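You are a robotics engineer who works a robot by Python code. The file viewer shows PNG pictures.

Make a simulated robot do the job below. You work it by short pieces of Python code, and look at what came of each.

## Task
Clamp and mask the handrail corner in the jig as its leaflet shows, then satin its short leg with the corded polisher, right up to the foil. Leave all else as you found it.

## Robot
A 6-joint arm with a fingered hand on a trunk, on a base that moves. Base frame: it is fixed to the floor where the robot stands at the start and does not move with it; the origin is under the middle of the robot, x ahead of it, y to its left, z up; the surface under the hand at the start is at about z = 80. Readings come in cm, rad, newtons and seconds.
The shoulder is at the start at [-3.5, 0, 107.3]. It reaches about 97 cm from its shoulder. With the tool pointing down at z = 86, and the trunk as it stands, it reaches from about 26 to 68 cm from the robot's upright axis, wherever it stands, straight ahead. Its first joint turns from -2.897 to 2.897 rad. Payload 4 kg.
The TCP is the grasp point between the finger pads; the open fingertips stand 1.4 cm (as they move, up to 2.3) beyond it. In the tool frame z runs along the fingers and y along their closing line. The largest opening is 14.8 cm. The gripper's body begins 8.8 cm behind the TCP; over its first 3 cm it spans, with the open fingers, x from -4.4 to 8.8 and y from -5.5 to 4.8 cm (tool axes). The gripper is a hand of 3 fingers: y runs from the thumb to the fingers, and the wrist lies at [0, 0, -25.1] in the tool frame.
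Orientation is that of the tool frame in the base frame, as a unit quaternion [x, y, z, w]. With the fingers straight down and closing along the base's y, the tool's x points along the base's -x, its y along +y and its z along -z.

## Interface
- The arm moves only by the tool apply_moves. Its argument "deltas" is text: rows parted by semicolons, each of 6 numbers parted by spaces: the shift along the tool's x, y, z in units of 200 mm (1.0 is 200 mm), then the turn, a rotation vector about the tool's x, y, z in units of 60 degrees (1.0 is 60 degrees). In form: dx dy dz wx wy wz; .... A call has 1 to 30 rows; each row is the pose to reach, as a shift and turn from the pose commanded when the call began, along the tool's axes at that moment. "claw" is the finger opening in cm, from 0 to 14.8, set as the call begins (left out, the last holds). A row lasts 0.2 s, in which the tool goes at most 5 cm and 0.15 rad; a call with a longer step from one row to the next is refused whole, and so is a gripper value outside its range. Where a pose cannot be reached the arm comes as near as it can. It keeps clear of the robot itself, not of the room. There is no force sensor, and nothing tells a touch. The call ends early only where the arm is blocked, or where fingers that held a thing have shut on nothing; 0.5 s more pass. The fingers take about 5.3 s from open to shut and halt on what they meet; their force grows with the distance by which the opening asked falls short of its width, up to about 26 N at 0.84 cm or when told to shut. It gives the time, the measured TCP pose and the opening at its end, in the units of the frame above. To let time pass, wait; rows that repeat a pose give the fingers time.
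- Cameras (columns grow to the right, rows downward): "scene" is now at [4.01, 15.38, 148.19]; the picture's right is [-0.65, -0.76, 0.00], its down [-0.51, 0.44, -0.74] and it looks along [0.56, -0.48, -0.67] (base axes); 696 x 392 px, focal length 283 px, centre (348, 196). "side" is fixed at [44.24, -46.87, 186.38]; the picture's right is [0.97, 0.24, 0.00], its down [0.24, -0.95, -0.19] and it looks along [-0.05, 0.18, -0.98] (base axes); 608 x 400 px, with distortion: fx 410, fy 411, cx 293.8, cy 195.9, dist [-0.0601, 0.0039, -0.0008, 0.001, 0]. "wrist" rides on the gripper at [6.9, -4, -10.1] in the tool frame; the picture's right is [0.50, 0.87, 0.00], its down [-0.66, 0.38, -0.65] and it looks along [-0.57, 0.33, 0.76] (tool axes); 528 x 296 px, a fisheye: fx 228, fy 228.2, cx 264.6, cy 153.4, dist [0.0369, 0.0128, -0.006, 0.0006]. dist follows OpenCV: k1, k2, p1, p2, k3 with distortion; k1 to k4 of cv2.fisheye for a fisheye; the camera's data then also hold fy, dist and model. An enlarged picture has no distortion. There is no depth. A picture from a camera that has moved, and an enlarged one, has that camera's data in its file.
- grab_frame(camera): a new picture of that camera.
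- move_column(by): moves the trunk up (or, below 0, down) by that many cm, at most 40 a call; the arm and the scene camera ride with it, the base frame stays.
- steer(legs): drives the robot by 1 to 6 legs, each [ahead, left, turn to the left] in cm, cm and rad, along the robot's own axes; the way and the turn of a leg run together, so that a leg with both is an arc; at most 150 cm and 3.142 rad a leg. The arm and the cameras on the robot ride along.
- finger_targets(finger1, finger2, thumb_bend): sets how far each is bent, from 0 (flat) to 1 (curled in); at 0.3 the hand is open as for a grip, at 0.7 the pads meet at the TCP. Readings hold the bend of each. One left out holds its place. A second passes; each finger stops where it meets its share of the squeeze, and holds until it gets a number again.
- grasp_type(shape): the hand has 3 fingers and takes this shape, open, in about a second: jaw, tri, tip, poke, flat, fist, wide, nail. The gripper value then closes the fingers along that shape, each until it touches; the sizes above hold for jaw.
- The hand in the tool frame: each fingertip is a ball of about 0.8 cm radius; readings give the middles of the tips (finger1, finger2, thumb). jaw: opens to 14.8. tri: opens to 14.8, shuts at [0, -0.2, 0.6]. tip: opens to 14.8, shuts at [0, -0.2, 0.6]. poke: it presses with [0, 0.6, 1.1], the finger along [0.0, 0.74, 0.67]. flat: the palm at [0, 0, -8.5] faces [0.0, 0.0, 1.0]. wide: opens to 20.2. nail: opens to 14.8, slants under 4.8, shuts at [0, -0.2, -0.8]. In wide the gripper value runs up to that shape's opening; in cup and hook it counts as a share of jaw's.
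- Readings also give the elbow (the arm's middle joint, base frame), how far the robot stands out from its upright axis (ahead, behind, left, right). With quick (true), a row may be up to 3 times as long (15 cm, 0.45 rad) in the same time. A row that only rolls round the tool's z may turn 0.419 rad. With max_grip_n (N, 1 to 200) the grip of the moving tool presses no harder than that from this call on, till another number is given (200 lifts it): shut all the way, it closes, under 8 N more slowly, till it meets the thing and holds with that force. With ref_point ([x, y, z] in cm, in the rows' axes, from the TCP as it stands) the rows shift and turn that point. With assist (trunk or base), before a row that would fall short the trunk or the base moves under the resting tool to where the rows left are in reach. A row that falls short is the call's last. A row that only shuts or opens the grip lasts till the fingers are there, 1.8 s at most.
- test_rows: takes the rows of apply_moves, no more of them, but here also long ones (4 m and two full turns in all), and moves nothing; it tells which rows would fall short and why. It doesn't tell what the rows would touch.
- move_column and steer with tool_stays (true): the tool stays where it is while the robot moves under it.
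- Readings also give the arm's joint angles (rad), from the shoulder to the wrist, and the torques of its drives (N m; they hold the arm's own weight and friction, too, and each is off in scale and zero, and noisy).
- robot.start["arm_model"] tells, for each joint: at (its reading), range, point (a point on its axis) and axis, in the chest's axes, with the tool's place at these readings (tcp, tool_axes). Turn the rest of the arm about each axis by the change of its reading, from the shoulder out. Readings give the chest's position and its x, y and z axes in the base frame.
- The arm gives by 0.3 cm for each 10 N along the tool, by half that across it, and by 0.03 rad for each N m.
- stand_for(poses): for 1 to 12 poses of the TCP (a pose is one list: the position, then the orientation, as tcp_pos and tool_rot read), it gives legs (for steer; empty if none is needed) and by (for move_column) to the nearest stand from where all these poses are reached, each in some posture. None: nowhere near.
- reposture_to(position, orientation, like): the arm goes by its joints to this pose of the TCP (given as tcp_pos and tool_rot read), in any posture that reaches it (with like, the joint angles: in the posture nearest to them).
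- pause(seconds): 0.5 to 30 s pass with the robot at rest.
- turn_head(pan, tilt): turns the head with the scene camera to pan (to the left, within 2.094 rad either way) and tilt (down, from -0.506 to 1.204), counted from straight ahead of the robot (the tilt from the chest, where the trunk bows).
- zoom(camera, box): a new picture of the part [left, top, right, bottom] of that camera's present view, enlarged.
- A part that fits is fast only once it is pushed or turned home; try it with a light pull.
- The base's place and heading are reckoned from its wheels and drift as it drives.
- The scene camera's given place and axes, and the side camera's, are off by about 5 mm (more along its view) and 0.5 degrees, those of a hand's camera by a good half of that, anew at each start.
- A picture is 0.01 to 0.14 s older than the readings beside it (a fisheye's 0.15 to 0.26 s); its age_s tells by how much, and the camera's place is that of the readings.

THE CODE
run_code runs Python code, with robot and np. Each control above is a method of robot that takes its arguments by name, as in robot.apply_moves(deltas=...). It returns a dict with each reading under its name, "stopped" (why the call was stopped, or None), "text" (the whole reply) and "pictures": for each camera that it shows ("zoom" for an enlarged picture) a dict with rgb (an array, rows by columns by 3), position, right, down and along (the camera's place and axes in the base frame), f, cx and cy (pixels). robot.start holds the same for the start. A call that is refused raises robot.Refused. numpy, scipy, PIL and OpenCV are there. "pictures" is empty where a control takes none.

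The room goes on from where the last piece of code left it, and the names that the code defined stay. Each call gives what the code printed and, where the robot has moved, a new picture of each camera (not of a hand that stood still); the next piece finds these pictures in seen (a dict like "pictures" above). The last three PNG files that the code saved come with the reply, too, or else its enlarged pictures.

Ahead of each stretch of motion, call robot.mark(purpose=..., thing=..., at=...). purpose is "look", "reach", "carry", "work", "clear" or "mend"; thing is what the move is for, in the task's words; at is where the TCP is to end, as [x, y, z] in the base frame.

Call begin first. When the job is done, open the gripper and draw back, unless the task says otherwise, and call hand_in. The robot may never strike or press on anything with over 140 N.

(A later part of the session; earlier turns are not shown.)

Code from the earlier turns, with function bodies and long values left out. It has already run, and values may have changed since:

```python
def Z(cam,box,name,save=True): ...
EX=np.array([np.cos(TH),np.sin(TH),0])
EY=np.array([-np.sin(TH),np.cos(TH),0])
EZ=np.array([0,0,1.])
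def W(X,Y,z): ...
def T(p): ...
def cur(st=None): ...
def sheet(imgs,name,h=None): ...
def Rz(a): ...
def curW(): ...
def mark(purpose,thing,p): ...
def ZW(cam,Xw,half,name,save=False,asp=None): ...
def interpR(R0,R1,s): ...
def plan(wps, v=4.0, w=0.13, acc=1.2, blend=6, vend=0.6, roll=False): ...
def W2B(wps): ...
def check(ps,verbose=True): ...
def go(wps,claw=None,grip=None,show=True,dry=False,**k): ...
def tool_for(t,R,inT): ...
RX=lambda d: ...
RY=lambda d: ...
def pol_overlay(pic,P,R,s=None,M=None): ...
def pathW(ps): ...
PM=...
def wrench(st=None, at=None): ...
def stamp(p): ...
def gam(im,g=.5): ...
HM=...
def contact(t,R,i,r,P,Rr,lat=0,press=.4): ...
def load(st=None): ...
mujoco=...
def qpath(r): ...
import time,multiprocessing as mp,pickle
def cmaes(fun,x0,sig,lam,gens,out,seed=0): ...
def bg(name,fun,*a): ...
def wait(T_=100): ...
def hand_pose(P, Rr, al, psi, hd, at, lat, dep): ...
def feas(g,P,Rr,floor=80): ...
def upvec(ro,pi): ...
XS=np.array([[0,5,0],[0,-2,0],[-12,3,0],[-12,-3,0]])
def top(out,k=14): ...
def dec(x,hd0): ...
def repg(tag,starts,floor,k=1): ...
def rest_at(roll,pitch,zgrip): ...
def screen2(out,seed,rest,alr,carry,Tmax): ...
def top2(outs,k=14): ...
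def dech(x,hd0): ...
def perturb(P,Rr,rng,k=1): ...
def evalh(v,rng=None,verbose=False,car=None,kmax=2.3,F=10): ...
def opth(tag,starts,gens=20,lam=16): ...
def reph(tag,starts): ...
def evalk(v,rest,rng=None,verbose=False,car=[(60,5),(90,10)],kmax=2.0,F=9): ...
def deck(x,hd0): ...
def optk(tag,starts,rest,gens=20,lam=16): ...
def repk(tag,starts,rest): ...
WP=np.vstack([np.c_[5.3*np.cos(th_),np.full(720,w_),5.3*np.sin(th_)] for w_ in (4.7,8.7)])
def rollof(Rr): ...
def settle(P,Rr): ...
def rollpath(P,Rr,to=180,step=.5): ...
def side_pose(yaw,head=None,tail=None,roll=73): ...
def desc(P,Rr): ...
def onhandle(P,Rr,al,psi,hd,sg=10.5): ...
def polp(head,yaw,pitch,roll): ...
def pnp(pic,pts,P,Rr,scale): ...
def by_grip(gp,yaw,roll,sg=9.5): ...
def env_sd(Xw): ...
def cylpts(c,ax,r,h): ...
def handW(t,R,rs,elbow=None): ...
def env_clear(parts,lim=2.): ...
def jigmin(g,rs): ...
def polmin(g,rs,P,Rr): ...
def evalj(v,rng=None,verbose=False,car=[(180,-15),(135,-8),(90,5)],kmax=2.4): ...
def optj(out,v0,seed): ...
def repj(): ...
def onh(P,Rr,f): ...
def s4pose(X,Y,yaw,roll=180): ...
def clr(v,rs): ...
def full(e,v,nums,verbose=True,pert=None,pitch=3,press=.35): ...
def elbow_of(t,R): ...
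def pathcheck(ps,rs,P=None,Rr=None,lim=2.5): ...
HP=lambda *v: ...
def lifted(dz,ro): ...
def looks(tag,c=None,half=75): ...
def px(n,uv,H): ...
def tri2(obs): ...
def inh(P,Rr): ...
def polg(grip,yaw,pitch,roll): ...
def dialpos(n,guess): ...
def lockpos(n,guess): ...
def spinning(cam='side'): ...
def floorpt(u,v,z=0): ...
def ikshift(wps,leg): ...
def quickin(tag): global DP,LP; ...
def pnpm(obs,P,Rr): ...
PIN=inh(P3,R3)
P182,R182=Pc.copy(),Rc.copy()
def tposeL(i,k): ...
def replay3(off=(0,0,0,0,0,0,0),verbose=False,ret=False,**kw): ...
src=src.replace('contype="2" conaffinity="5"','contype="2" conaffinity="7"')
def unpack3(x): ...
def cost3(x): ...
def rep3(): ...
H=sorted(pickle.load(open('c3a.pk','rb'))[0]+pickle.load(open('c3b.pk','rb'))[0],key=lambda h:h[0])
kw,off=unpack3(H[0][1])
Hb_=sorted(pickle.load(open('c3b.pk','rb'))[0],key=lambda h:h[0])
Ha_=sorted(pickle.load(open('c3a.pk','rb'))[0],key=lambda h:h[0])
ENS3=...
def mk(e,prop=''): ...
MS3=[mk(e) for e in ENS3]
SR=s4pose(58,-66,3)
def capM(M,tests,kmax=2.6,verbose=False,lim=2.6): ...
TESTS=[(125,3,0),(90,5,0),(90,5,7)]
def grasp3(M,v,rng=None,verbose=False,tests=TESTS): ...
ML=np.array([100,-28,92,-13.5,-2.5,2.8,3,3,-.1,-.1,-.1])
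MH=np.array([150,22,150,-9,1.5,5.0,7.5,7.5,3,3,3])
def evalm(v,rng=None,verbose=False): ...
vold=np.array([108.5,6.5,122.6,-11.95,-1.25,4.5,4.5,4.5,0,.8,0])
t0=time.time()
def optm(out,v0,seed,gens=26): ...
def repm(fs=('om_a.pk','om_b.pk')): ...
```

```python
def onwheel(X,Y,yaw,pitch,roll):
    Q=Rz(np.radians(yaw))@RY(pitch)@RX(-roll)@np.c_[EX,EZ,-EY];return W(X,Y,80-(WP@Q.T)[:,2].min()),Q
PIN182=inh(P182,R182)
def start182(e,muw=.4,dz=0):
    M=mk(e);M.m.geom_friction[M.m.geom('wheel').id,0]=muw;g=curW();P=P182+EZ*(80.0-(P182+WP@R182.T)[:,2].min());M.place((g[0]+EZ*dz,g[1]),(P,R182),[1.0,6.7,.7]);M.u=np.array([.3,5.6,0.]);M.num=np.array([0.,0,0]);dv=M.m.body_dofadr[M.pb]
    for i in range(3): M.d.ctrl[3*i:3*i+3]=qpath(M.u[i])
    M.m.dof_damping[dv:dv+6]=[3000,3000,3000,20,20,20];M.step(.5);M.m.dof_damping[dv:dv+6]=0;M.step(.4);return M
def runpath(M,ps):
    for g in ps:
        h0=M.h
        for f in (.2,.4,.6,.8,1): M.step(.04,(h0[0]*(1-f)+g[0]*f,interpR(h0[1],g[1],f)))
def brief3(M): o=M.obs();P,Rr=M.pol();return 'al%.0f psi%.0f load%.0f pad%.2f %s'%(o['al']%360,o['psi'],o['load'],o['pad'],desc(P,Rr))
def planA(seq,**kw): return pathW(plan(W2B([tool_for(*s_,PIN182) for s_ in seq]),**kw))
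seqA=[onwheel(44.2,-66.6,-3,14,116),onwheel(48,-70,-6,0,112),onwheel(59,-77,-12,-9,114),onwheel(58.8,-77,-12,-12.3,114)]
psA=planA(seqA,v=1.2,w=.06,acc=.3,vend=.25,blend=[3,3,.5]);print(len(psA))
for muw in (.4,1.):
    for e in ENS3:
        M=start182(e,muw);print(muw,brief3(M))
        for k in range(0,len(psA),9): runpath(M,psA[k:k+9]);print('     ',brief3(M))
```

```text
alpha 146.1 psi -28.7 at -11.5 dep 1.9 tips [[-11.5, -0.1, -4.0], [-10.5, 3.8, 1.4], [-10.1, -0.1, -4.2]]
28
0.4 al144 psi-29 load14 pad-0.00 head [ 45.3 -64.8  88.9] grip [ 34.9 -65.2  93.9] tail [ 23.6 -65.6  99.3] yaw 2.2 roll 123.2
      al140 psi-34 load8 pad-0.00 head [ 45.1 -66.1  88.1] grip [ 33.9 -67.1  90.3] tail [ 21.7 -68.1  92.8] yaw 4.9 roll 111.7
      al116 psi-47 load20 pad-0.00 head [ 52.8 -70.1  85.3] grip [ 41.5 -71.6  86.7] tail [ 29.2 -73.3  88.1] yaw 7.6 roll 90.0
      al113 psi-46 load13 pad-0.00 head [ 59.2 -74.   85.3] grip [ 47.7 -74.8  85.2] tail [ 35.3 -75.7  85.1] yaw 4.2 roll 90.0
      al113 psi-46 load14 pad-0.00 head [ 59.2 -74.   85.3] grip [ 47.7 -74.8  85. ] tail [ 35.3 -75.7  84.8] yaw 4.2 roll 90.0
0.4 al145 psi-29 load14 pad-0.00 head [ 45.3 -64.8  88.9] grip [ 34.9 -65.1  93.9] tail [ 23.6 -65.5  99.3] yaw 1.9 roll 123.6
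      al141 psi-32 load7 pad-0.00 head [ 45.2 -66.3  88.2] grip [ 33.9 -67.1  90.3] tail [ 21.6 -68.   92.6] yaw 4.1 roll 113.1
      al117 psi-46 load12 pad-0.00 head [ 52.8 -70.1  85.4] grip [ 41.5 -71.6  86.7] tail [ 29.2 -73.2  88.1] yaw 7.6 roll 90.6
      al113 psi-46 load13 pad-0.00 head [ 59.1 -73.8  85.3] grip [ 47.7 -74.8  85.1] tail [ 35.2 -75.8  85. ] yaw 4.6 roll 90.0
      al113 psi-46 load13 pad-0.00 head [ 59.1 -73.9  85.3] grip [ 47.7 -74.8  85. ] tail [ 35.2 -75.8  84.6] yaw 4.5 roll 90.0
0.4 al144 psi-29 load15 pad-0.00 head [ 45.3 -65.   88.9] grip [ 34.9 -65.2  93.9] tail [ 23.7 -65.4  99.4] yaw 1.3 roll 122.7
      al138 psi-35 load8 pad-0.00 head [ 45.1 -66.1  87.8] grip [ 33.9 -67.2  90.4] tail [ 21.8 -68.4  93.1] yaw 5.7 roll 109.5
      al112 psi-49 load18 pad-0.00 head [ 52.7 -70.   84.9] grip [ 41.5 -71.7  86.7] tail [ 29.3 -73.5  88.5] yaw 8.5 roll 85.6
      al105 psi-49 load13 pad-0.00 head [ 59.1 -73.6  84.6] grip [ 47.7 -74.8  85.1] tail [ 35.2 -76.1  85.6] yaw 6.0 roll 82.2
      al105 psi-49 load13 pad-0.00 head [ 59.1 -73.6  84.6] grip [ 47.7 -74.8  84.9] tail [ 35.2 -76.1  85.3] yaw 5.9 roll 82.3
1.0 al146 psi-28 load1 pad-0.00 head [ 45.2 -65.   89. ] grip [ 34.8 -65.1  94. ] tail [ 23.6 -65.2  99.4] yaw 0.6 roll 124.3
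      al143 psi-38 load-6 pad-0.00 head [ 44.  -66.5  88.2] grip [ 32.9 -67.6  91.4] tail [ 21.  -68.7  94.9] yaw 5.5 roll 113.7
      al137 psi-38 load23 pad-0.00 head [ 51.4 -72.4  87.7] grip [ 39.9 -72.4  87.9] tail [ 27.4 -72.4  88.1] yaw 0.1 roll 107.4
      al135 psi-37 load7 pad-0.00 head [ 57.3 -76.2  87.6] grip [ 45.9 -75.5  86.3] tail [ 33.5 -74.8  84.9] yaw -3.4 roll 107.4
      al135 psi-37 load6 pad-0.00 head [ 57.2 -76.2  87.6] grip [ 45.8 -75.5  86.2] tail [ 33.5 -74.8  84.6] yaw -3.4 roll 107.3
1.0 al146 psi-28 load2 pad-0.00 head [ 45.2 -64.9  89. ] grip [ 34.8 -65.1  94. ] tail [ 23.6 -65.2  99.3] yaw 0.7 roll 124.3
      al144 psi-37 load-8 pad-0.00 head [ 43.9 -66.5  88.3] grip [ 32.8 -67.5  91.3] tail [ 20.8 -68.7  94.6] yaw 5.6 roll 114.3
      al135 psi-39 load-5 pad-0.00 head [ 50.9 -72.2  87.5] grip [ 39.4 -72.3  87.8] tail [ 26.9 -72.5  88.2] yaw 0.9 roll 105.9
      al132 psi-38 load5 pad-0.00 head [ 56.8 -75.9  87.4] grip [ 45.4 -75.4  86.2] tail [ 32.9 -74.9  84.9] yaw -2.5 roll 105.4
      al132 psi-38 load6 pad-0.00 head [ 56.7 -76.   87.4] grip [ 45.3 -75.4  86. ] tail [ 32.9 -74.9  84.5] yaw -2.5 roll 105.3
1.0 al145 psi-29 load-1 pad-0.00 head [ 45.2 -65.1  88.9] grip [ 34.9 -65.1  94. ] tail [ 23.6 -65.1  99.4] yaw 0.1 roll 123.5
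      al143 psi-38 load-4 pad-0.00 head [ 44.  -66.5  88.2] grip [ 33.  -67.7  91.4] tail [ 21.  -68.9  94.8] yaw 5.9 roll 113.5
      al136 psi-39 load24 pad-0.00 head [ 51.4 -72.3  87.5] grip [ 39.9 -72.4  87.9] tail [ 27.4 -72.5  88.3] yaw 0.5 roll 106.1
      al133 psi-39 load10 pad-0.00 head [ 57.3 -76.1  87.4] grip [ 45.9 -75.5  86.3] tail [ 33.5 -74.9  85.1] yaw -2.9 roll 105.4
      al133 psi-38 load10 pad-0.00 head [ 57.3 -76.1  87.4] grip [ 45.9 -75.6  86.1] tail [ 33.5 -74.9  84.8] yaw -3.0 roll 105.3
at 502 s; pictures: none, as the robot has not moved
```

```python
t0_,R0_=curW();CG=R0_.T@(P182-R182[:,0]*11.5-t0_)
def hp(x,y,z,roll,pitch,yaw):
    Q=Rz(np.radians(yaw))@RY(pitch)@RX(-roll)@R0_;return W(x,y,z)-Q@CG,Q
def tryp(seq,ks_=9,show=True,**kw):
    ps=pathW(plan(W2B([hp(*s_) for s_ in seq]),**dict(dict(v=1.2,w=.06,acc=.3,vend=.25,blend=3),**kw)));print(seq,len(ps))
    for muw,e in [(.4,ENS3[0]),(.4,ENS3[2]),(.7,ENS3[1]),(1.,ENS3[0])]:
        M=start182(e,muw)
        for k in range(0,len(ps),ks_):
            runpath(M,ps[k:k+ks_]);o=M.obs();P,Rr=M.pol();dep=-((P-Rr[:,0]*11.5-M.h[0])@M.h[1])[2]
            print('   ',muw,brief3(M),'dep %.1f'%dep,[k_ for k_ in M.forces() if 'bench' in k_ and not({'wheel','tail','head'}&set(k_))])
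    return M
tryp([(36,-66,90,0,-3,0),(41,-70,87.5,0,-6,-4),(47.5,-74,86.3,0,-10,-10)]);
tryp([(36,-66,90,8,-10,0),(41,-70,87.8,20,-18,-4),(47.5,-72,86.8,32,-22,-10)]);
```

```text
[(36, -66, 90, 0, -3, 0), (41, -70, 87.5, 0, -6, -4), (47.5, -74, 86.3, 0, -10, -10)] 22
    0.4 al120 psi-22 load11 pad-0.00 head [ 48.3 -67.3  86.8] grip [ 37.1 -68.2  89.3] tail [ 25.  -69.1  92.1] yaw 4.5 roll 100.7 dep 2.6 []
    0.4 al99 psi-20 load10 pad-0.00 head [ 56.1 -73.2  84.5] grip [ 44.7 -73.1  85.6] tail [ 32.2 -72.9  86.8] yaw -0.7 roll 81.2 dep 1.4 []
    0.4 al98 psi-19 load12 pad-0.00 head [ 57.8 -74.6  84.5] grip [ 46.4 -74.   85.2] tail [ 33.9 -73.4  85.9] yaw -2.8 roll 80.6 dep 1.2 []
    0.4 al113 psi-26 load8 pad-0.00 head [ 47.9 -66.8  85.9] grip [ 36.9 -68.1  89. ] tail [ 25.  -69.5  92.3] yaw 6.9 roll 93.9 dep 2.2 []
    0.4 al89 psi-24 load15 pad-0.00 head [ 55.9 -72.3  83.6] grip [ 44.5 -72.9  85.2] tail [ 32.2 -73.6  86.9] yaw 3.1 roll 72.3 dep 1.0 []
    0.4 al90 psi-22 load17 pad-0.00 head [ 57.7 -73.8  83.7] grip [ 46.2 -73.9  84.8] tail [ 33.8 -74.   86. ] yaw 0.6 roll 72.5 dep 0.9 []
    0.7 al122 psi-32 load24 pad-0.00 head [ 45.9 -68.3  86.7] grip [ 35.4 -68.8  91.4] tail [ 24.  -69.3  96.4] yaw 2.7 roll 100.7 dep 4.9 []
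    0.7 al105 psi-33 load17 pad-0.00 head [ 53.3 -74.5  84.8] grip [ 42.5 -73.9  88.8] tail [ 30.8 -73.2  93. ] yaw -3.2 roll 84.3 dep 5.1 []
    0.7 al104 psi-33 load-2 pad-0.00 head [ 55.  -75.8  84.7] grip [ 44.1 -74.8  88.4] tail [ 32.3 -73.8  92.4] yaw -4.9 roll 83.3 dep 5.0 []
    1.0 al124 psi-34 load-33 pad-0.00 head [ 44.8 -67.9  86.9] grip [ 34.4 -68.7  91.8] tail [ 23.1 -69.6  97.1] yaw 4.5 roll 102.2 dep 5.4 []
    1.0 al84 psi-53 load-19 pad-0.00 head [ 47.3 -71.2  83.4] grip [ 38.2 -74.2  89.8] tail [ 28.4 -77.4  96.8] yaw 18.2 roll 66.2 dep 7.3 []
    1.0 al84 psi-50 load-13 pad-0.00 head [ 48.9 -72.3  83.4] grip [ 39.4 -75.1  89.3] tail [ 29.  -78.2  95.6] yaw 16.8 roll 67.4 dep 7.3 []
[(36, -66, 90, 8, -10, 0), (41, -70, 87.8, 20, -18, -4), (47.5, -72, 86.8, 32, -22, -10)] 21
    0.4 al120 psi-23 load16 pad-0.00 head [ 48.3 -67.8  88.4] grip [ 36.8 -67.9  89.6] tail [ 24.4 -68.1  90.9] yaw 0.7 roll 114.2 dep 2.7 []
    0.4 al114 psi-13 load8 pad-0.00 head [ 56.  -73.9  89.2] grip [ 44.9 -71.9  86.8] tail [ 32.9 -69.7  84.2] yaw -10.3 roll 124.7 dep 2.2 []
    0.4 al114 psi-12 load20 pad-0.00 head [ 57.2 -74.6  89.3] grip [ 46.3 -72.3  86.5] tail [ 34.4 -69.8  83.5] yaw -11.9 roll 126.5 dep 2.1 []
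    0.4 al104 psi-28 load23 pad-0.01 head [ 47.9 -67.4  86.5] grip [ 36.6 -67.8  88.7] tail [ 24.4 -68.2  91.2] yaw 1.9 roll 98.3 dep 1.9 []
    0.4 al33 psi-24 load10 pad-0.00 head [ 52.5 -73.7  83.7] grip [ 41.2 -71.3  83.5] tail [ 29.  -68.7  83.2] yaw -11.9 roll 43.9 dep 0.8 []
    0.4 al31 psi-25 load-34 pad-0.00 head [ 53.6 -74.4  83.7] grip [ 42.4 -71.7  83.5] tail [ 30.3 -68.8  83.2] yaw -13.4 roll 43.7 dep 1.0 []
    0.7 al116 psi-34 load-6 pad-0.00 head [ 46.1 -68.4  87.7] grip [ 35.1 -68.   91.2] tail [ 23.2 -67.6  95.1] yaw -2.1 roll 108.8 dep 4.7 []
    0.7 al103 psi-30 load20 pad-0.00 head [ 53.7 -74.7  88.1] grip [ 42.8 -71.1  88.8] tail [ 31.  -67.1  89.7] yaw -18.7 roll 110.9 dep 5.0 []
    0.7 al103 psi-29 load10 pad-0.00 head [ 54.9 -75.4  88.3] grip [ 44.1 -71.3  88.5] tail [ 32.5 -66.8  88.8] yaw -21.0 roll 112.8 dep 4.9 []
    1.0 al112 psi-39 load-62 pad-0.00 head [ 44.1 -67.7  87.2] grip [ 33.5 -67.9  91.6] tail [ 21.9 -68.2  96.3] yaw 1.3 roll 104.7 dep 5.5 []
    1.0 al90 psi-18 load13 pad-0.00 head [ 51.8 -73.7  86.5] grip [ 40.8 -70.8  84.9] tail [ 28.8 -67.7  83.2] yaw -14.6 roll 98.5 dep 2.4 []
    1.0 al85 psi-18 load-123 pad-0.00 head [ 53.  -74.2  86.5] grip [ 41.9 -71.7  84.9] tail [ 29.8 -68.9  83.2] yaw -12.8 roll 98.1 dep 2.5 []
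at 502 s; pictures: none, as the robot has not moved
```

```python
wp=[hp(35.7,-65.1,92.2,0,-9,0)]
mark('mend','corded polisher',W(49,-67,85))
go(wp,v=.6,w=.045,acc=.25,vend=.2);print(wrench())
def looks2(tag):
    t,R=curW();Pe,Re=t+R@PIN[0],R@PIN[1];c=Pe-Re[:,0]*9
    stamp(Z('wrist',[60,0,500,296],'w'+tag,False));sheet([gam(pol_overlay('w'+tag,Pe,Re,900,HM+PM),.8)],'a1');ZW('side',c+EY*2,85,'s'+tag);sheet([gam(pol_overlay('s'+tag,Pe,Re,700,HM+PM),.8)],'a2');ZW('scene',c,85,'c'+tag);sheet([gam(pol_overlay('c'+tag,Pe,Re,700,HM+PM),.8)],'a3');print(desc(Pe,Re));return Pe,Re
Pc,Rc=looks2('183');load()
```

```text
rows 7 max err 1.60 qmin [ 0.497  0.514  0.     1.593  0.527  0.74  -3.002] qmax [ 0.511  0.529  0.     1.676  0.614  0.927 -2.9  ] qend [ 0.497  0.514  0.     1.676  0.614  0.74  -3.002]
Traceback (most recent call last):
  File "code316", line 3, in <module>
    go(wp,v=.6,w=.045,acc=.25,vend=.2);print(wrench())
    ~~^^^^^^^^^^^^^^^^^^^^^^^^^^^^^^^^
  File "code17", line 49, in go
    assert e<1.0,'out of reach'
           ^^^^^
AssertionError: out of reach
at 502 s; pictures: none, as the robot has not moved
```

```python
wp=[hp(35.8,-65.0,92.3,2,-7.5,-4)]
go(wp,v=.6,w=.045,acc=.25,vend=.2);print(wrench())
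def looks2(tag):
    t,R=curW();Pe,Re=t+R@PIN[0],R@PIN[1];c=Pe-Re[:,0]*9
    stamp(Z('wrist',[60,0,500,296],'w'+tag,False));sheet([gam(pol_overlay('w'+tag,Pe,Re,900,HM+PM),.8)],'a1');ZW('side',c+EY*2,85,'s'+tag);sheet([gam(pol_overlay('s'+tag,Pe,Re,700,HM+PM),.8)],'a2');ZW('scene',c,85,'c'+tag);sheet([gam(pol_overlay('c'+tag,Pe,Re,700,HM+PM),.8)],'a3');print(desc(Pe,Re));return Pe,Re
Pc,Rc=looks2('183');load()
```

```text
rows 7 max err 0.00 qmin [ 0.499  0.493  0.     1.594  0.523  0.693 -2.978] qmax [ 0.504  0.527  0.     1.723  0.63   0.925 -2.89 ] qend [ 0.499  0.493  0.     1.723  0.63   0.693 -2.978]
t 504.1 stopped None | TCP(table) [ 35.469 -67.61   89.27 ] head 136.1 z-axis [ 0.23   0.283 -0.931] meas-cmd [ 0.02   0.043 -0.131] rot err [ 0.005 -0.02  -0.011] w 0.0
  tips [[0.32, 1.43, 0.04], [-6.15, 3.9, 0.35], [-0.06, 0.41, 0.66]] bend [0.71, 0.35, 0.7]
  q [0.506, 0.487, 0.0, 1.747, 0.677, 0.672, -3.035] tq [3.35, -28.41, -1.64, -10.35, 1.64, -0.1, 0.19] chest [-47.26, -54.23, 107.82] base [-40.89, -54.42, -0.021]
(array([ -1.1,  -0.4, -15.6]), array([-44.,  27.,  19.]))
head [ 46.6 -66.1  88.6] grip [ 35.7 -65.   92.2] tail [ 23.9 -63.7  96.1] yaw -6.1 roll 125.7
vertical load -15.8 N at a -7.8 y 2.8 chi 12.2
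at 505 s; pictures: scene, wrist, side, a1.png, a2.png, a3.png
```

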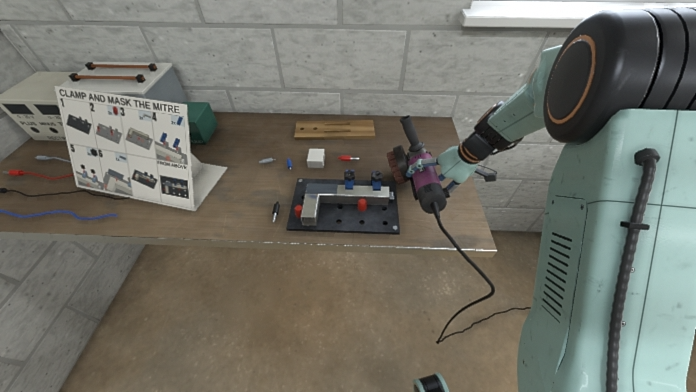

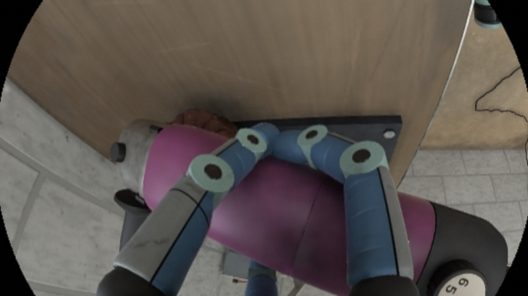

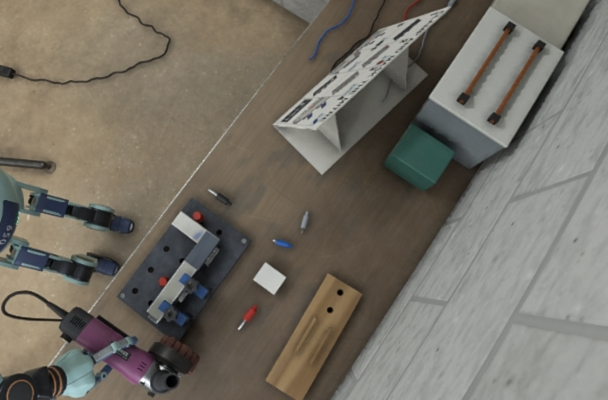

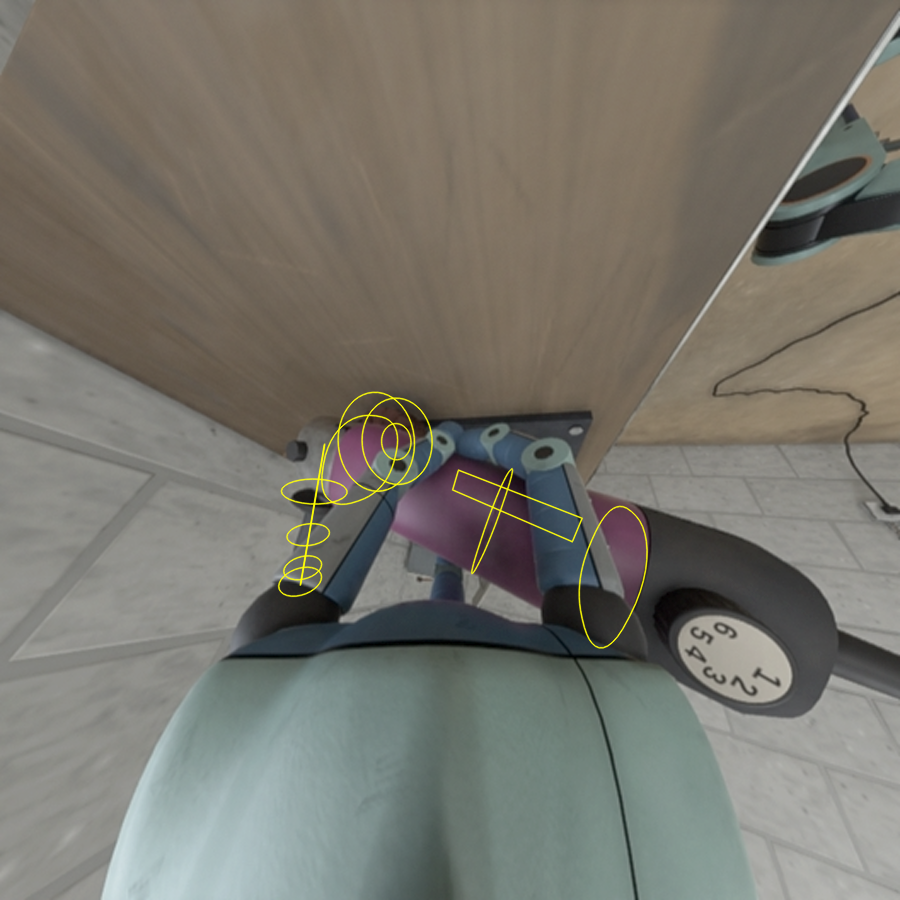

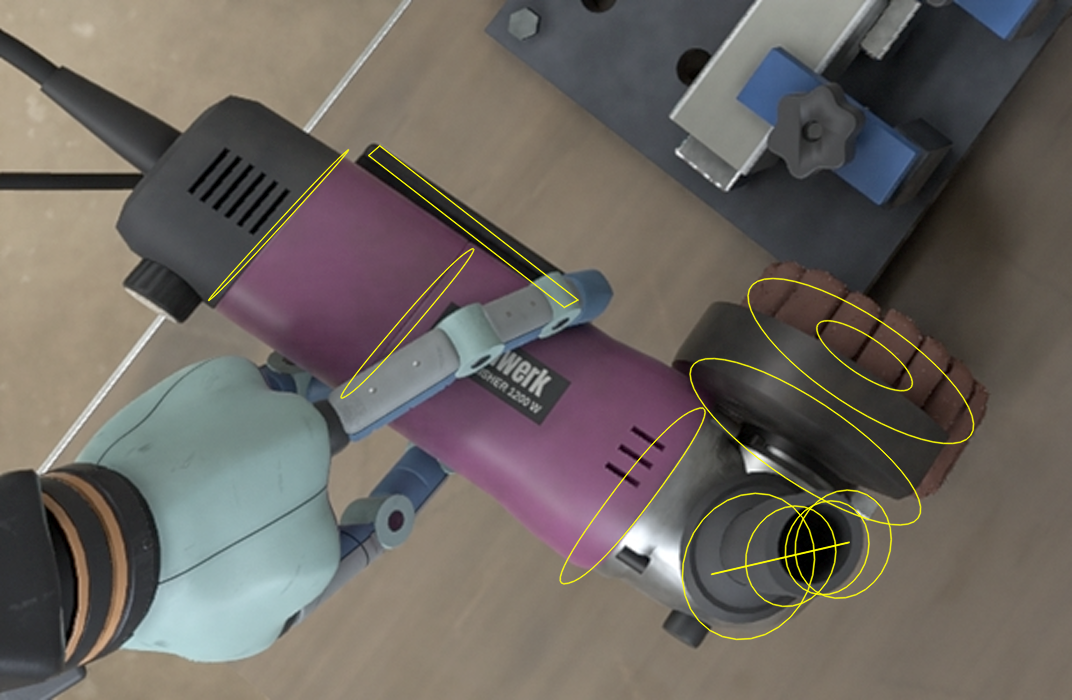

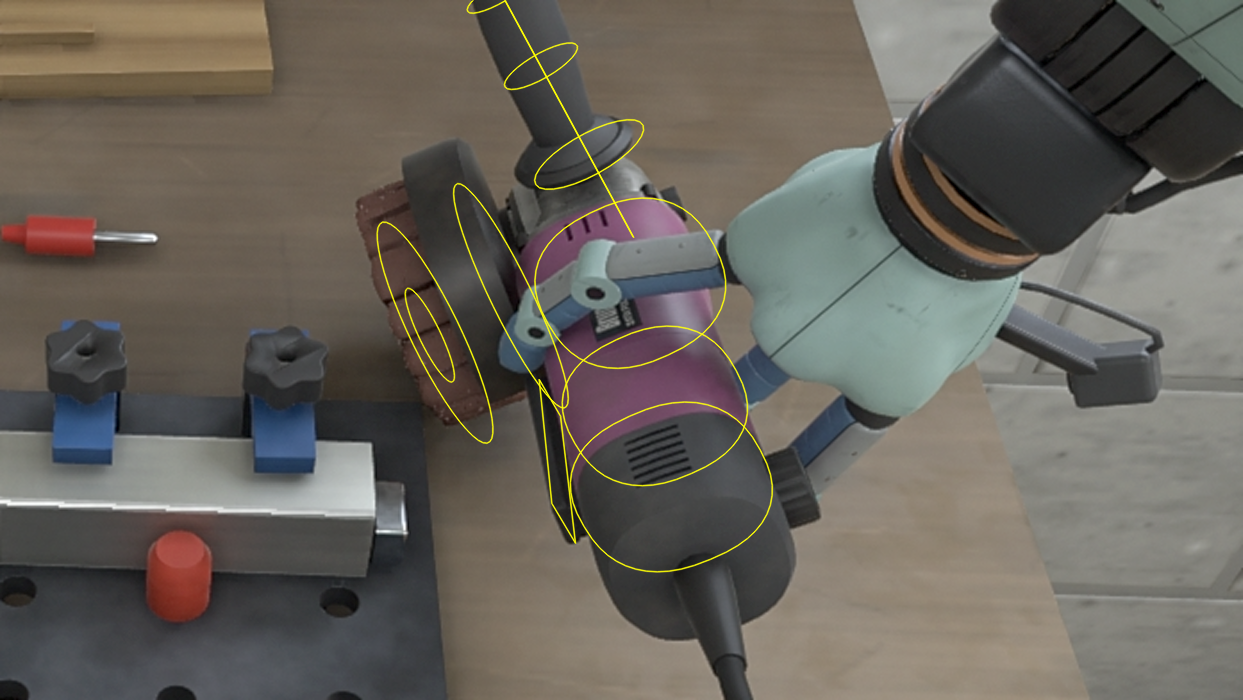

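```python
P3,R3=pnpm([('w183','dial',(735,659),900),('w183','lock',(292,451),900),('s183','dial',(152,302),700),('s183','lock',(679,637),700),('s183','htop',(816,547),700),('s183','LfB',(570,383),700),('s183','LfS',(542,424),700)],Pc,Rc)
print(desc(P3,R3),T(R3[:,0]));Xw=P3+WP@R3.T;print('wheel low',T(Xw[Xw[:,2].argmin()]));PIN=inh(P3,R3);Pc,Rc=P3,R3
src4=src.replace('class M3','class M4').replace('<geom name="wheel" type="cylinder" fromto="0 .047 0 0 .087 0" size=".053"/>','<body><joint name="spin" axis="0 1 0" damping=".002" armature=".0002" frictionloss="{p.get(\'fl\',.02)}"/><geom name="wheel" type="cylinder" fromto="0 .047 0 0 .087 0" size=".053" mass=".01"/></body>');exec(src4)
def startS(e,muw,fl,P,Rr,rs,u):
    M=M4(fl=fl,**e);M.m.geom_size[M.m.geom('tail').id,0]=.0325;M.m.geom_friction[M.m.geom('wheel').id,0]=muw;g=curW();P=P+EZ*(80.0-(P+WP@Rr.T)[:,2].min());M.place(g,(P,Rr),rs);M.u=np.array(u,float);M.num=np.array([-.1,0,-.1]);dv=M.m.body_dofadr[M.pb]
    for i in range(3): M.d.ctrl[3*i:3*i+3]=qpath(M.u[i])
    M.m.dof_damping[dv:dv+6]=[3000,3000,3000,20,20,20];M.step(.5);M.m.dof_damping[dv:dv+6]=0;M.step(.4);return M
t0_,R0_=curW();CG=R0_.T@(Pc-Rc[:,0]*11.5-t0_)
VAR=[(.5,.02,ENS3[0]),(.5,.1,ENS3[1]),(1.,.02,ENS3[1]),(1.,.1,dict(ENS3[2],wc=1.2))]
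def tryp(seq,ks_=9,rs=[1,7.1,.7],u=[0,6.2,-.1],**kw):
    pb=plan(W2B([hp(*s_) for s_ in seq]),**dict(dict(v=1.2,w=.06,acc=.3,vend=.25,blend=3),**kw));ps=pathW(pb);print(seq);check(pb)
    for muw,fl,e in VAR:
        M=startS(e,muw,fl,Pc,Rc,rs,u)
        for k in range(0,len(ps),ks_):
            runpath(M,ps[k:k+ks_]);P,Rr=M.pol();dep=-((P-Rr[:,0]*11.5-M.h[0])@M.h[1])[2]
            print('   ',muw,brief3(M),'dep %.1f'%dep,[k_ for k_ in M.forces() if 'bench' in k_ and not({'wheel','tail','head'}&set(k_))])
tryp([(38,-64.8,89,5,-4,-2),(43,-65.5,87.2,10,-8,-4),(50.5,-67,86.5,14,-10,-6)],7)
tryp([(38,-64.8,89,10,-10,-2),(43,-65.5,87.2,20,-17,-4),(50.5,-67,86.5,28,-20,-6)],7)
```

```text
res [0.49 0.03 0.27 0.26 0.05 0.31 0.32]
head [ 46.6 -65.   88.9] grip [ 35.6 -64.8  92.3] tail [ 23.6 -64.7  96. ] yaw -0.8 roll 117.1 [ 0.956 -0.013 -0.294]
wheel low [ 45.829 -59.483  80.391]
alpha 136.2 psi -29.3 at -11.7 dep 2.1 tips [[-11.8, -0.2, -4.0], [-10.1, 3.9, 1.3], [-10.6, -0.4, -4.2]]
[(38, -64.8, 89, 5, -4, -2), (43, -65.5, 87.2, 10, -8, -4), (50.5, -67, 86.5, 14, -10, -6)]
rows 20 max err 0.00 qmin [ 0.405  0.497  0.     1.281  0.193  0.422 -2.988] qmax [ 0.497  0.803  0.     1.729  0.643  0.681 -2.492] qend [ 0.405  0.803  0.     1.281  0.193  0.499 -2.492]
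    0.5 al118 psi-13 load18 pad-0.00 head [ 49.5 -66.6  87.4] grip [ 38.1 -64.8  86.7] tail [ 25.8 -62.8  86.1] yaw -9.0 roll 105.0 dep 0.3 []
    0.5 al105 psi-14 load-7 pad-0.00 head [ 56.8 -69.7  86. ] grip [ 46.  -65.9  84.6] tail [ 34.2 -61.9  83.2] yaw -19.0 roll 94.6 dep 0.3 []
    0.5 al101 psi-16 load-4 pad-0.00 head [ 60.6 -70.7  85.6] grip [ 49.9 -66.8  84.5] tail [ 38.2 -62.6  83.2] yaw -20.1 roll 92.3 dep 0.4 []
    0.5 al122 psi-15 load18 pad0.06 head [ 49.7 -65.5  88.1] grip [ 38.3 -65.1  87.5] tail [ 25.8 -64.7  86.9] yaw -2.0 roll 111.1 dep 1.0 []
    0.5 al103 psi-14 load-4 pad-0.00 head [ 57.1 -68.8  86.1] grip [ 46.  -66.2  84.7] tail [ 33.9 -63.4  83.2] yaw -12.9 roll 95.3 dep 0.3 []
    0.5 al99 psi-17 load-7 pad-0.00 head [ 61.  -70.1  85.6] grip [ 49.9 -67.   84.5] tail [ 37.9 -63.8  83.2] yaw -15.3 roll 92.2 dep 0.4 []
    1.0 al122 psi-15 load16 pad0.10 head [ 49.8 -65.5  88.1] grip [ 38.4 -65.1  87.4] tail [ 25.9 -64.7  86.7] yaw -2.0 roll 111.3 dep 0.9 []
    1.0 al103 psi-15 load-8 pad-0.00 head [ 57.1 -69.2  85.8] grip [ 46.1 -66.1  84.6] tail [ 34.1 -62.7  83.2] yaw -15.7 roll 93.5 dep 0.2 []
    1.0 al99 psi-17 load-12 pad-0.00 head [ 60.9 -70.6  85.5] grip [ 50.  -66.9  84.4] tail [ 38.3 -62.8  83.2] yaw -19.1 roll 91.1 dep 0.3 []
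    1.0 al117 psi-13 load17 pad-0.00 head [ 49.3 -66.7  87.2] grip [ 38.  -64.8  86.6] tail [ 25.7 -62.6  86. ] yaw -9.9 roll 103.9 dep 0.2 []
    1.0 al104 psi-14 load11 pad-0.00 head [ 56.6 -70.2  85.7] grip [ 46.  -65.8  84.5] tail [ 34.5 -61.   83.2] yaw -22.6 roll 92.9 dep 0.1 []
    1.0 al104 psi-15 load-17 pad-0.00 head [ 60.1 -71.9  85.7] grip [ 50.  -66.5  84.5] tail [ 39.1 -60.6  83.2] yaw -28.5 roll 92.4 dep 0.4 []
[(38, -64.8, 89, 10, -10, -2), (43, -65.5, 87.2, 20, -17, -4), (50.5, -67, 86.5, 28, -20, -6)]
rows 21 max err 0.06 qmin [ 0.308  0.493  0.     1.437 -0.758  0.156 -3.002] qmax [ 0.496  0.749  0.     1.803  0.645  0.675 -1.565] qend [ 0.308  0.749  0.     1.437 -0.758  0.327 -1.565]
    0.5 al115 psi-21 load15 pad-0.00 head [ 49.  -66.5  87.4] grip [ 37.6 -64.8  87.4] tail [ 25.3 -63.   87.4] yaw -8.3 roll 105.0 dep 0.4 []
    0.5 al79 psi-30 load-27 pad-0.00 head [ 54.2 -70.2  83.7] grip [ 43.9 -65.3  83.5] tail [ 32.6 -59.9  83.2] yaw -25.5 roll 73.1 dep 0.2 []
    0.5 al75 psi-34 load-8 pad-0.00 head [ 58.8 -71.6  83.7] grip [ 48.5 -66.4  83.5] tail [ 37.4 -60.6  83.2] yaw -27.3 roll 73.1 dep 0.7 []
    0.5 al120 psi-22 load15 pad0.06 head [ 49.3 -65.2  88.2] grip [ 37.8 -65.1  88.1] tail [ 25.3 -65.   87.9] yaw -0.6 roll 112.7 dep 1.0 []
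    0.5 al86 psi-28 load-26 pad-0.00 head [ 56.3 -69.8  84.9] grip [ 45.4 -66.2  84.1] tail [ 33.6 -62.3  83.2] yaw -18.2 roll 85.0 dep -0.2 []
    0.5 al80 psi-32 load-38 pad-0.00 head [ 60.7 -71.7  84.5] grip [ 50.2 -67.2  83.9] tail [ 38.7 -62.3  83.2] yaw -23.1 roll 81.1 dep 0.0 []
    1.0 al119 psi-21 load13 pad0.10 head [ 49.3 -65.4  88.2] grip [ 37.8 -65.1  88. ] tail [ 25.3 -64.8  87.8] yaw -1.3 roll 112.0 dep 0.9 []
    1.0 al85 psi-29 load-7 pad-0.00 head [ 56.3 -70.8  84.4] grip [ 45.8 -66.1  83.8] tail [ 34.4 -61.   83.2] yaw -24.2 roll 79.9 dep -0.6 []
    1.0 al80 psi-33 load-33 pad0.03 head [ 60.4 -73.5  83.8] grip [ 50.8 -67.1  83.5] tail [ 40.5 -60.1  83.2] yaw -34.0 roll 74.3 dep -0.6 []
    1.0 al115 psi-21 load30 pad-0.00 head [ 48.9 -66.6  87.3] grip [ 37.5 -64.8  87.3] tail [ 25.2 -63.   87.3] yaw -8.6 roll 104.5 dep 0.4 []
    1.0 al86 psi-29 load-41 pad-0.00 head [ 55.3 -71.9  84. ] grip [ 45.7 -65.7  83.6] tail [ 35.2 -58.9  83.2] yaw -32.9 roll 75.6 dep -0.6 []
    1.0 al88 psi-31 load-52 pad-0.00 head [ 58.6 -74.6  83.7] grip [ 50.8 -66.2  83.5] tail [ 42.4 -57.   83.2] yaw -47.4 roll 73.2 dep -0.4 []
at 505 s; pictures: none, as the robot has not moved
```

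```python
import inspect
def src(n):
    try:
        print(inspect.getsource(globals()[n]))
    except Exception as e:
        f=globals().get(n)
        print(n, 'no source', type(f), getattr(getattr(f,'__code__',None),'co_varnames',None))
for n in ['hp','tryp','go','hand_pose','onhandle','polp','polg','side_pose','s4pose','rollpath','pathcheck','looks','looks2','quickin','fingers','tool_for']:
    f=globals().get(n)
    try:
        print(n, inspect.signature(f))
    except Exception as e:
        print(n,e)
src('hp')
print(cur(), curW())
print(load())
```

```text
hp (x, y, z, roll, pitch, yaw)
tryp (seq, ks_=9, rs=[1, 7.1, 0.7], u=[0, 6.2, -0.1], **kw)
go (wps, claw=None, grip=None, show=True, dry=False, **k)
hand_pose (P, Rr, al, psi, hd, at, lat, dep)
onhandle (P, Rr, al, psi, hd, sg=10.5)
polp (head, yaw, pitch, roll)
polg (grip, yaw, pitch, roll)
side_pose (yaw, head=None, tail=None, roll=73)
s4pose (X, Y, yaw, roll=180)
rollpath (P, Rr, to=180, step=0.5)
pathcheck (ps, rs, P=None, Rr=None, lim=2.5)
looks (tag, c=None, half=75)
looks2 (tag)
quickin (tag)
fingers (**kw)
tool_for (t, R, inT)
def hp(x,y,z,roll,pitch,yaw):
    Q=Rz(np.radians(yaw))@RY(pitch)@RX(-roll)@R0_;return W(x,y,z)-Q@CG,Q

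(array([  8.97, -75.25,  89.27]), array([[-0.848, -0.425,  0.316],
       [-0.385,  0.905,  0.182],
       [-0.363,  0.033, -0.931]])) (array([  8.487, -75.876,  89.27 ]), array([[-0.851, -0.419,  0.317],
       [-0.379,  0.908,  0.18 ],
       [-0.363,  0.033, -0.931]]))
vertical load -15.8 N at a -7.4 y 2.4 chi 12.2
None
at 505 s; pictures: none, as the robot has not moved
```

```python
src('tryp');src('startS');print(VAR)
Pe,Re=looks2('184')
```

```text
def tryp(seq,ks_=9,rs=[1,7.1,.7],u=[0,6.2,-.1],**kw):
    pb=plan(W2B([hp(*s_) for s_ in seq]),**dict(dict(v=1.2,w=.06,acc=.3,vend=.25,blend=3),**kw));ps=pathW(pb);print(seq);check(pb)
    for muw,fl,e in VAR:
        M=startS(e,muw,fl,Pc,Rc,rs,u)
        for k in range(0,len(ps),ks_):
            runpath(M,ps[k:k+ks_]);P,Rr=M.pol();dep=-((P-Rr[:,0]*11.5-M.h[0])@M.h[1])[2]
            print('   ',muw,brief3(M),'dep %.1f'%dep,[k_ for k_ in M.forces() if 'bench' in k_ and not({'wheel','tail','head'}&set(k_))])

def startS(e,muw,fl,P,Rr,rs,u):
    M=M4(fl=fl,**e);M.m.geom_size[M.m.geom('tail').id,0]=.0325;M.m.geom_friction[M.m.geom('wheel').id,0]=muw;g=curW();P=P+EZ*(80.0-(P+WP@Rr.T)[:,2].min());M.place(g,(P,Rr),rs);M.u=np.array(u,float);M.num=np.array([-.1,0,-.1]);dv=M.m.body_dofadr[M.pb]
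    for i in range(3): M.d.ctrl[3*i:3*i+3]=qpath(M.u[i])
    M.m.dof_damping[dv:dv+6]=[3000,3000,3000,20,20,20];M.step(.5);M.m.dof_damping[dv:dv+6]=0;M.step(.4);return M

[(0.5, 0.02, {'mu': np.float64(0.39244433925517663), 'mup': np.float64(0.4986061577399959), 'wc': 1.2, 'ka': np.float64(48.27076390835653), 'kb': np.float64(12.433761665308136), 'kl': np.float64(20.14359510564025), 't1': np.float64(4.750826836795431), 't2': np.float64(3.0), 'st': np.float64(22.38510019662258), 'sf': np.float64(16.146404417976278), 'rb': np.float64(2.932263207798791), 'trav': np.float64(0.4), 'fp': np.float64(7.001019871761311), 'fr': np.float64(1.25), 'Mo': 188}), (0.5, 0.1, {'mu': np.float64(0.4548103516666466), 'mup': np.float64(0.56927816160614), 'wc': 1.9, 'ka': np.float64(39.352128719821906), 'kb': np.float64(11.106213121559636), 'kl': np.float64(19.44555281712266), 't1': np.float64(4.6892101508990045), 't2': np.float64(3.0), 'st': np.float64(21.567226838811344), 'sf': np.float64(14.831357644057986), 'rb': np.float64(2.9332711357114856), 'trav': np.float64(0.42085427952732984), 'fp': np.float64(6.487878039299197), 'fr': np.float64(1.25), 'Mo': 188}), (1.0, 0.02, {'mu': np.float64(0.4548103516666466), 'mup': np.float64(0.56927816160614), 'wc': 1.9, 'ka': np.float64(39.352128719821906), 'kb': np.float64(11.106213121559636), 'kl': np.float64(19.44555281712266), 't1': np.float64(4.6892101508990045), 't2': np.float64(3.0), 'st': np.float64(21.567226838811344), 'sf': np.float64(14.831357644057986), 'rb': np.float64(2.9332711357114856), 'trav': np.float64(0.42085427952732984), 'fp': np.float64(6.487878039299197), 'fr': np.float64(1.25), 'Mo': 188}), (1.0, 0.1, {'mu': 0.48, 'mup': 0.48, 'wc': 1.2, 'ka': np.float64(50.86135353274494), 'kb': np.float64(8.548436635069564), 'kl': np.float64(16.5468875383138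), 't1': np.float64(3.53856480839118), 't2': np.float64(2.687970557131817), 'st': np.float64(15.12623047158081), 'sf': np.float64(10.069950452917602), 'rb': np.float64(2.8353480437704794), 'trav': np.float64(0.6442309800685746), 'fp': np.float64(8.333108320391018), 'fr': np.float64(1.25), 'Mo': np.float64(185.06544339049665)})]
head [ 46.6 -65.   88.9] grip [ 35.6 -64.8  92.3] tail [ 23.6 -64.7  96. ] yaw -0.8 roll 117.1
at 505 s; pictures: a1.png, a2.png, a3.png
```

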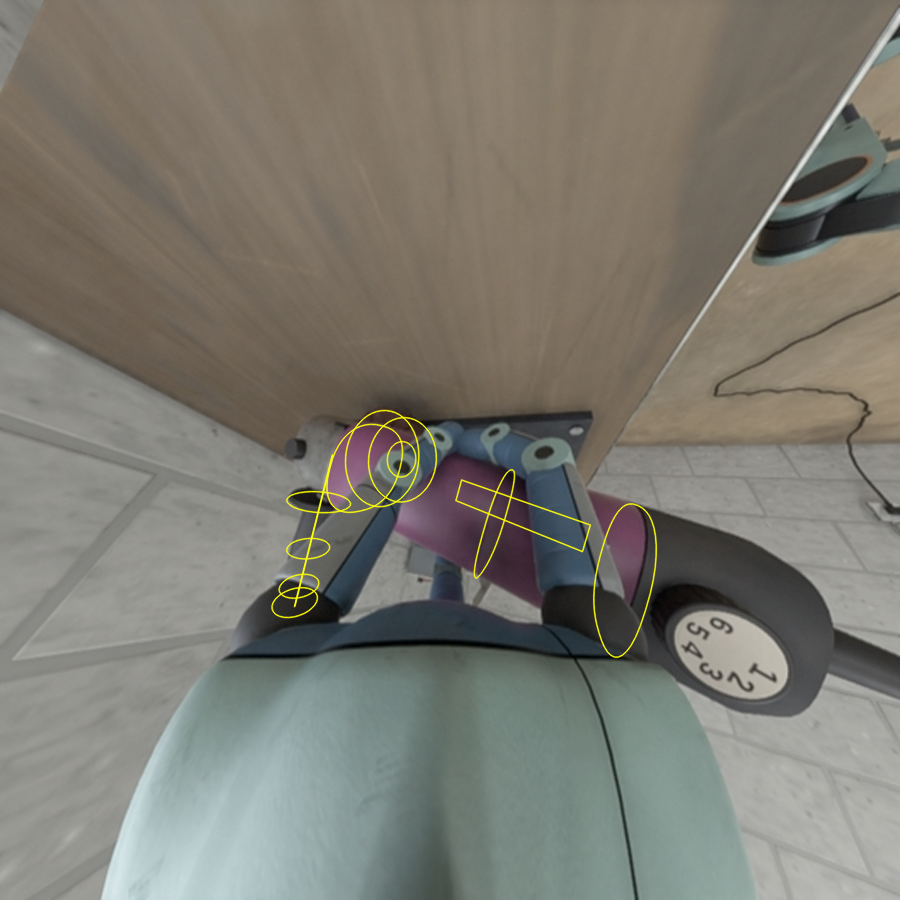

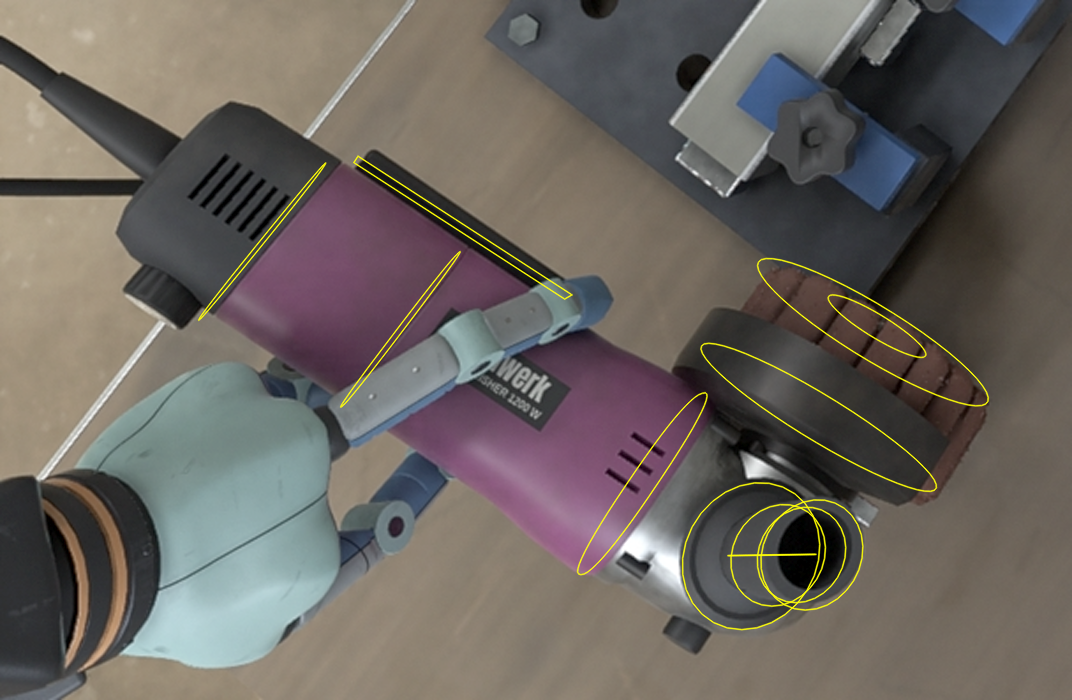

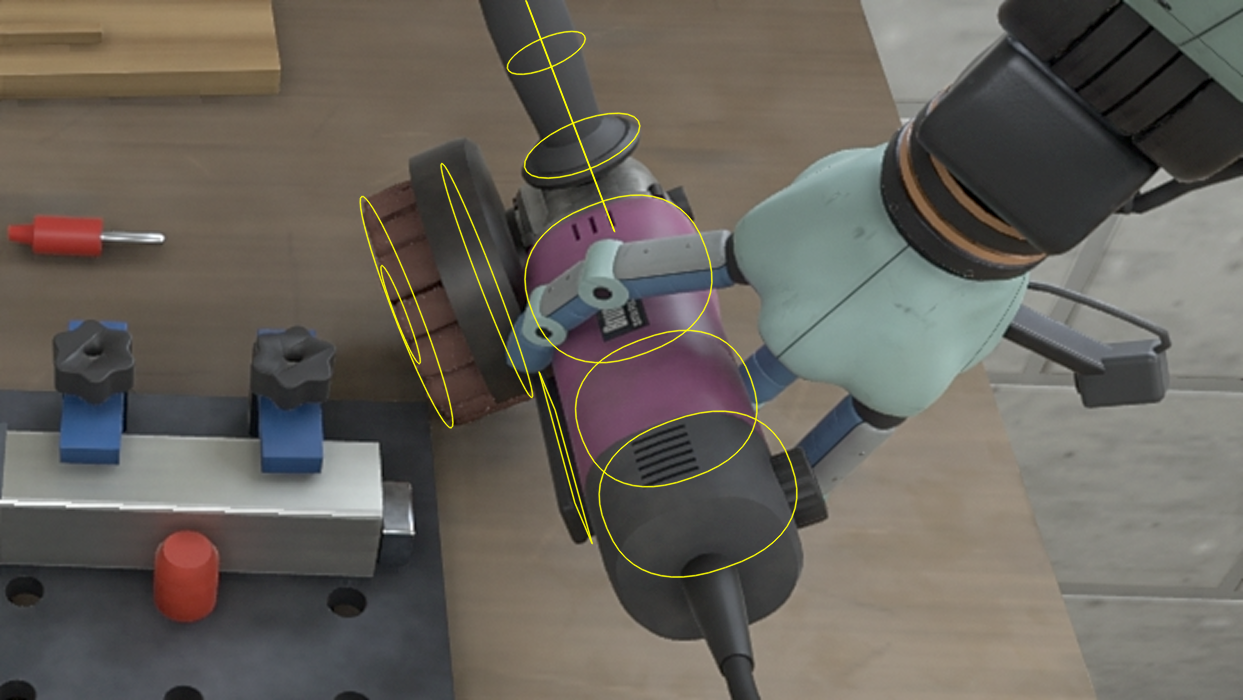

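```python
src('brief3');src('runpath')
import time
t0=time.time()
tryp([(38,-65.8,89,5,-4,-2),(43,-68,87,8,-8,-3),(49,-70.5,86,10,-10,-4)])
print(time.time()-t0)
```

```text
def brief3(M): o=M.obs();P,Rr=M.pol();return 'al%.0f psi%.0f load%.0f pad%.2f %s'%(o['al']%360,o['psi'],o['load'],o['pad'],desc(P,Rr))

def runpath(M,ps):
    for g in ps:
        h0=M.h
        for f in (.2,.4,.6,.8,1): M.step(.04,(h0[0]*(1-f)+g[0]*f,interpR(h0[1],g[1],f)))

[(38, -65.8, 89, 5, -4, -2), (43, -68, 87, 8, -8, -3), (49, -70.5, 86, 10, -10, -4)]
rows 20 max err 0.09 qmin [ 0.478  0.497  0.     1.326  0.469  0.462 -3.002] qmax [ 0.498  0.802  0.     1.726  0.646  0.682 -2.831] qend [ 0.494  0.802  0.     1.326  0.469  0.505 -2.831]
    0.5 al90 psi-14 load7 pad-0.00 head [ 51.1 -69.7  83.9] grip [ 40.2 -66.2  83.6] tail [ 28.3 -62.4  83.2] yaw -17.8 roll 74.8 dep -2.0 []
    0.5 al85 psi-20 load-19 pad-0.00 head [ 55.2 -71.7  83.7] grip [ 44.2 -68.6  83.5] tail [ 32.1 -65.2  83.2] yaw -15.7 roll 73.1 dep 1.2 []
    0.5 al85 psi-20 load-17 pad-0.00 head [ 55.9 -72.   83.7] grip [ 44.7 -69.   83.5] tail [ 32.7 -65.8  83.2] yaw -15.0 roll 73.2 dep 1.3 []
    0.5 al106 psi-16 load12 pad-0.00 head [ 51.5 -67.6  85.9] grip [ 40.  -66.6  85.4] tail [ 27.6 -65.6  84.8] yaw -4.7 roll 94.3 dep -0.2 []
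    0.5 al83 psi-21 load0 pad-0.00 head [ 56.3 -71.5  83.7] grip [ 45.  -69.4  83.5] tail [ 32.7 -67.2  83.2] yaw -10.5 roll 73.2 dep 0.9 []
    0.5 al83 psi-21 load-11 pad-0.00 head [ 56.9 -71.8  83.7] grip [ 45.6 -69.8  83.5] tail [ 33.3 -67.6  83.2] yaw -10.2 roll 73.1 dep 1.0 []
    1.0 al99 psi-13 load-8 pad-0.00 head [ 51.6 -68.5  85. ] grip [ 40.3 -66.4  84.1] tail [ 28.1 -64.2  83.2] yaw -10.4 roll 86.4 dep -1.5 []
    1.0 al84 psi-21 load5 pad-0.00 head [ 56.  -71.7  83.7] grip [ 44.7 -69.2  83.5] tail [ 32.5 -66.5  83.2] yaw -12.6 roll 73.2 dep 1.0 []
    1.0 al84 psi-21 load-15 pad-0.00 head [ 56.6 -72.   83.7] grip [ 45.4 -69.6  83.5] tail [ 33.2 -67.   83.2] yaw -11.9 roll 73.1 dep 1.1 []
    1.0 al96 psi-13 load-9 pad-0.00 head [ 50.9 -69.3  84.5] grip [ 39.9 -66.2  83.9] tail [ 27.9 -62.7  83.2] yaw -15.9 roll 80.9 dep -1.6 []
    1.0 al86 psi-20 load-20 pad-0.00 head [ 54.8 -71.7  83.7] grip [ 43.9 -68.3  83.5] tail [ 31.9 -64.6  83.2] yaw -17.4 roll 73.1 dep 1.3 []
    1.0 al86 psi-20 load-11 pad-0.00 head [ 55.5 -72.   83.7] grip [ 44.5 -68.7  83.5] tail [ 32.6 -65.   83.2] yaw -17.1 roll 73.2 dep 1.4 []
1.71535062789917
at 505 s; pictures: none, as the robot has not moved
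```

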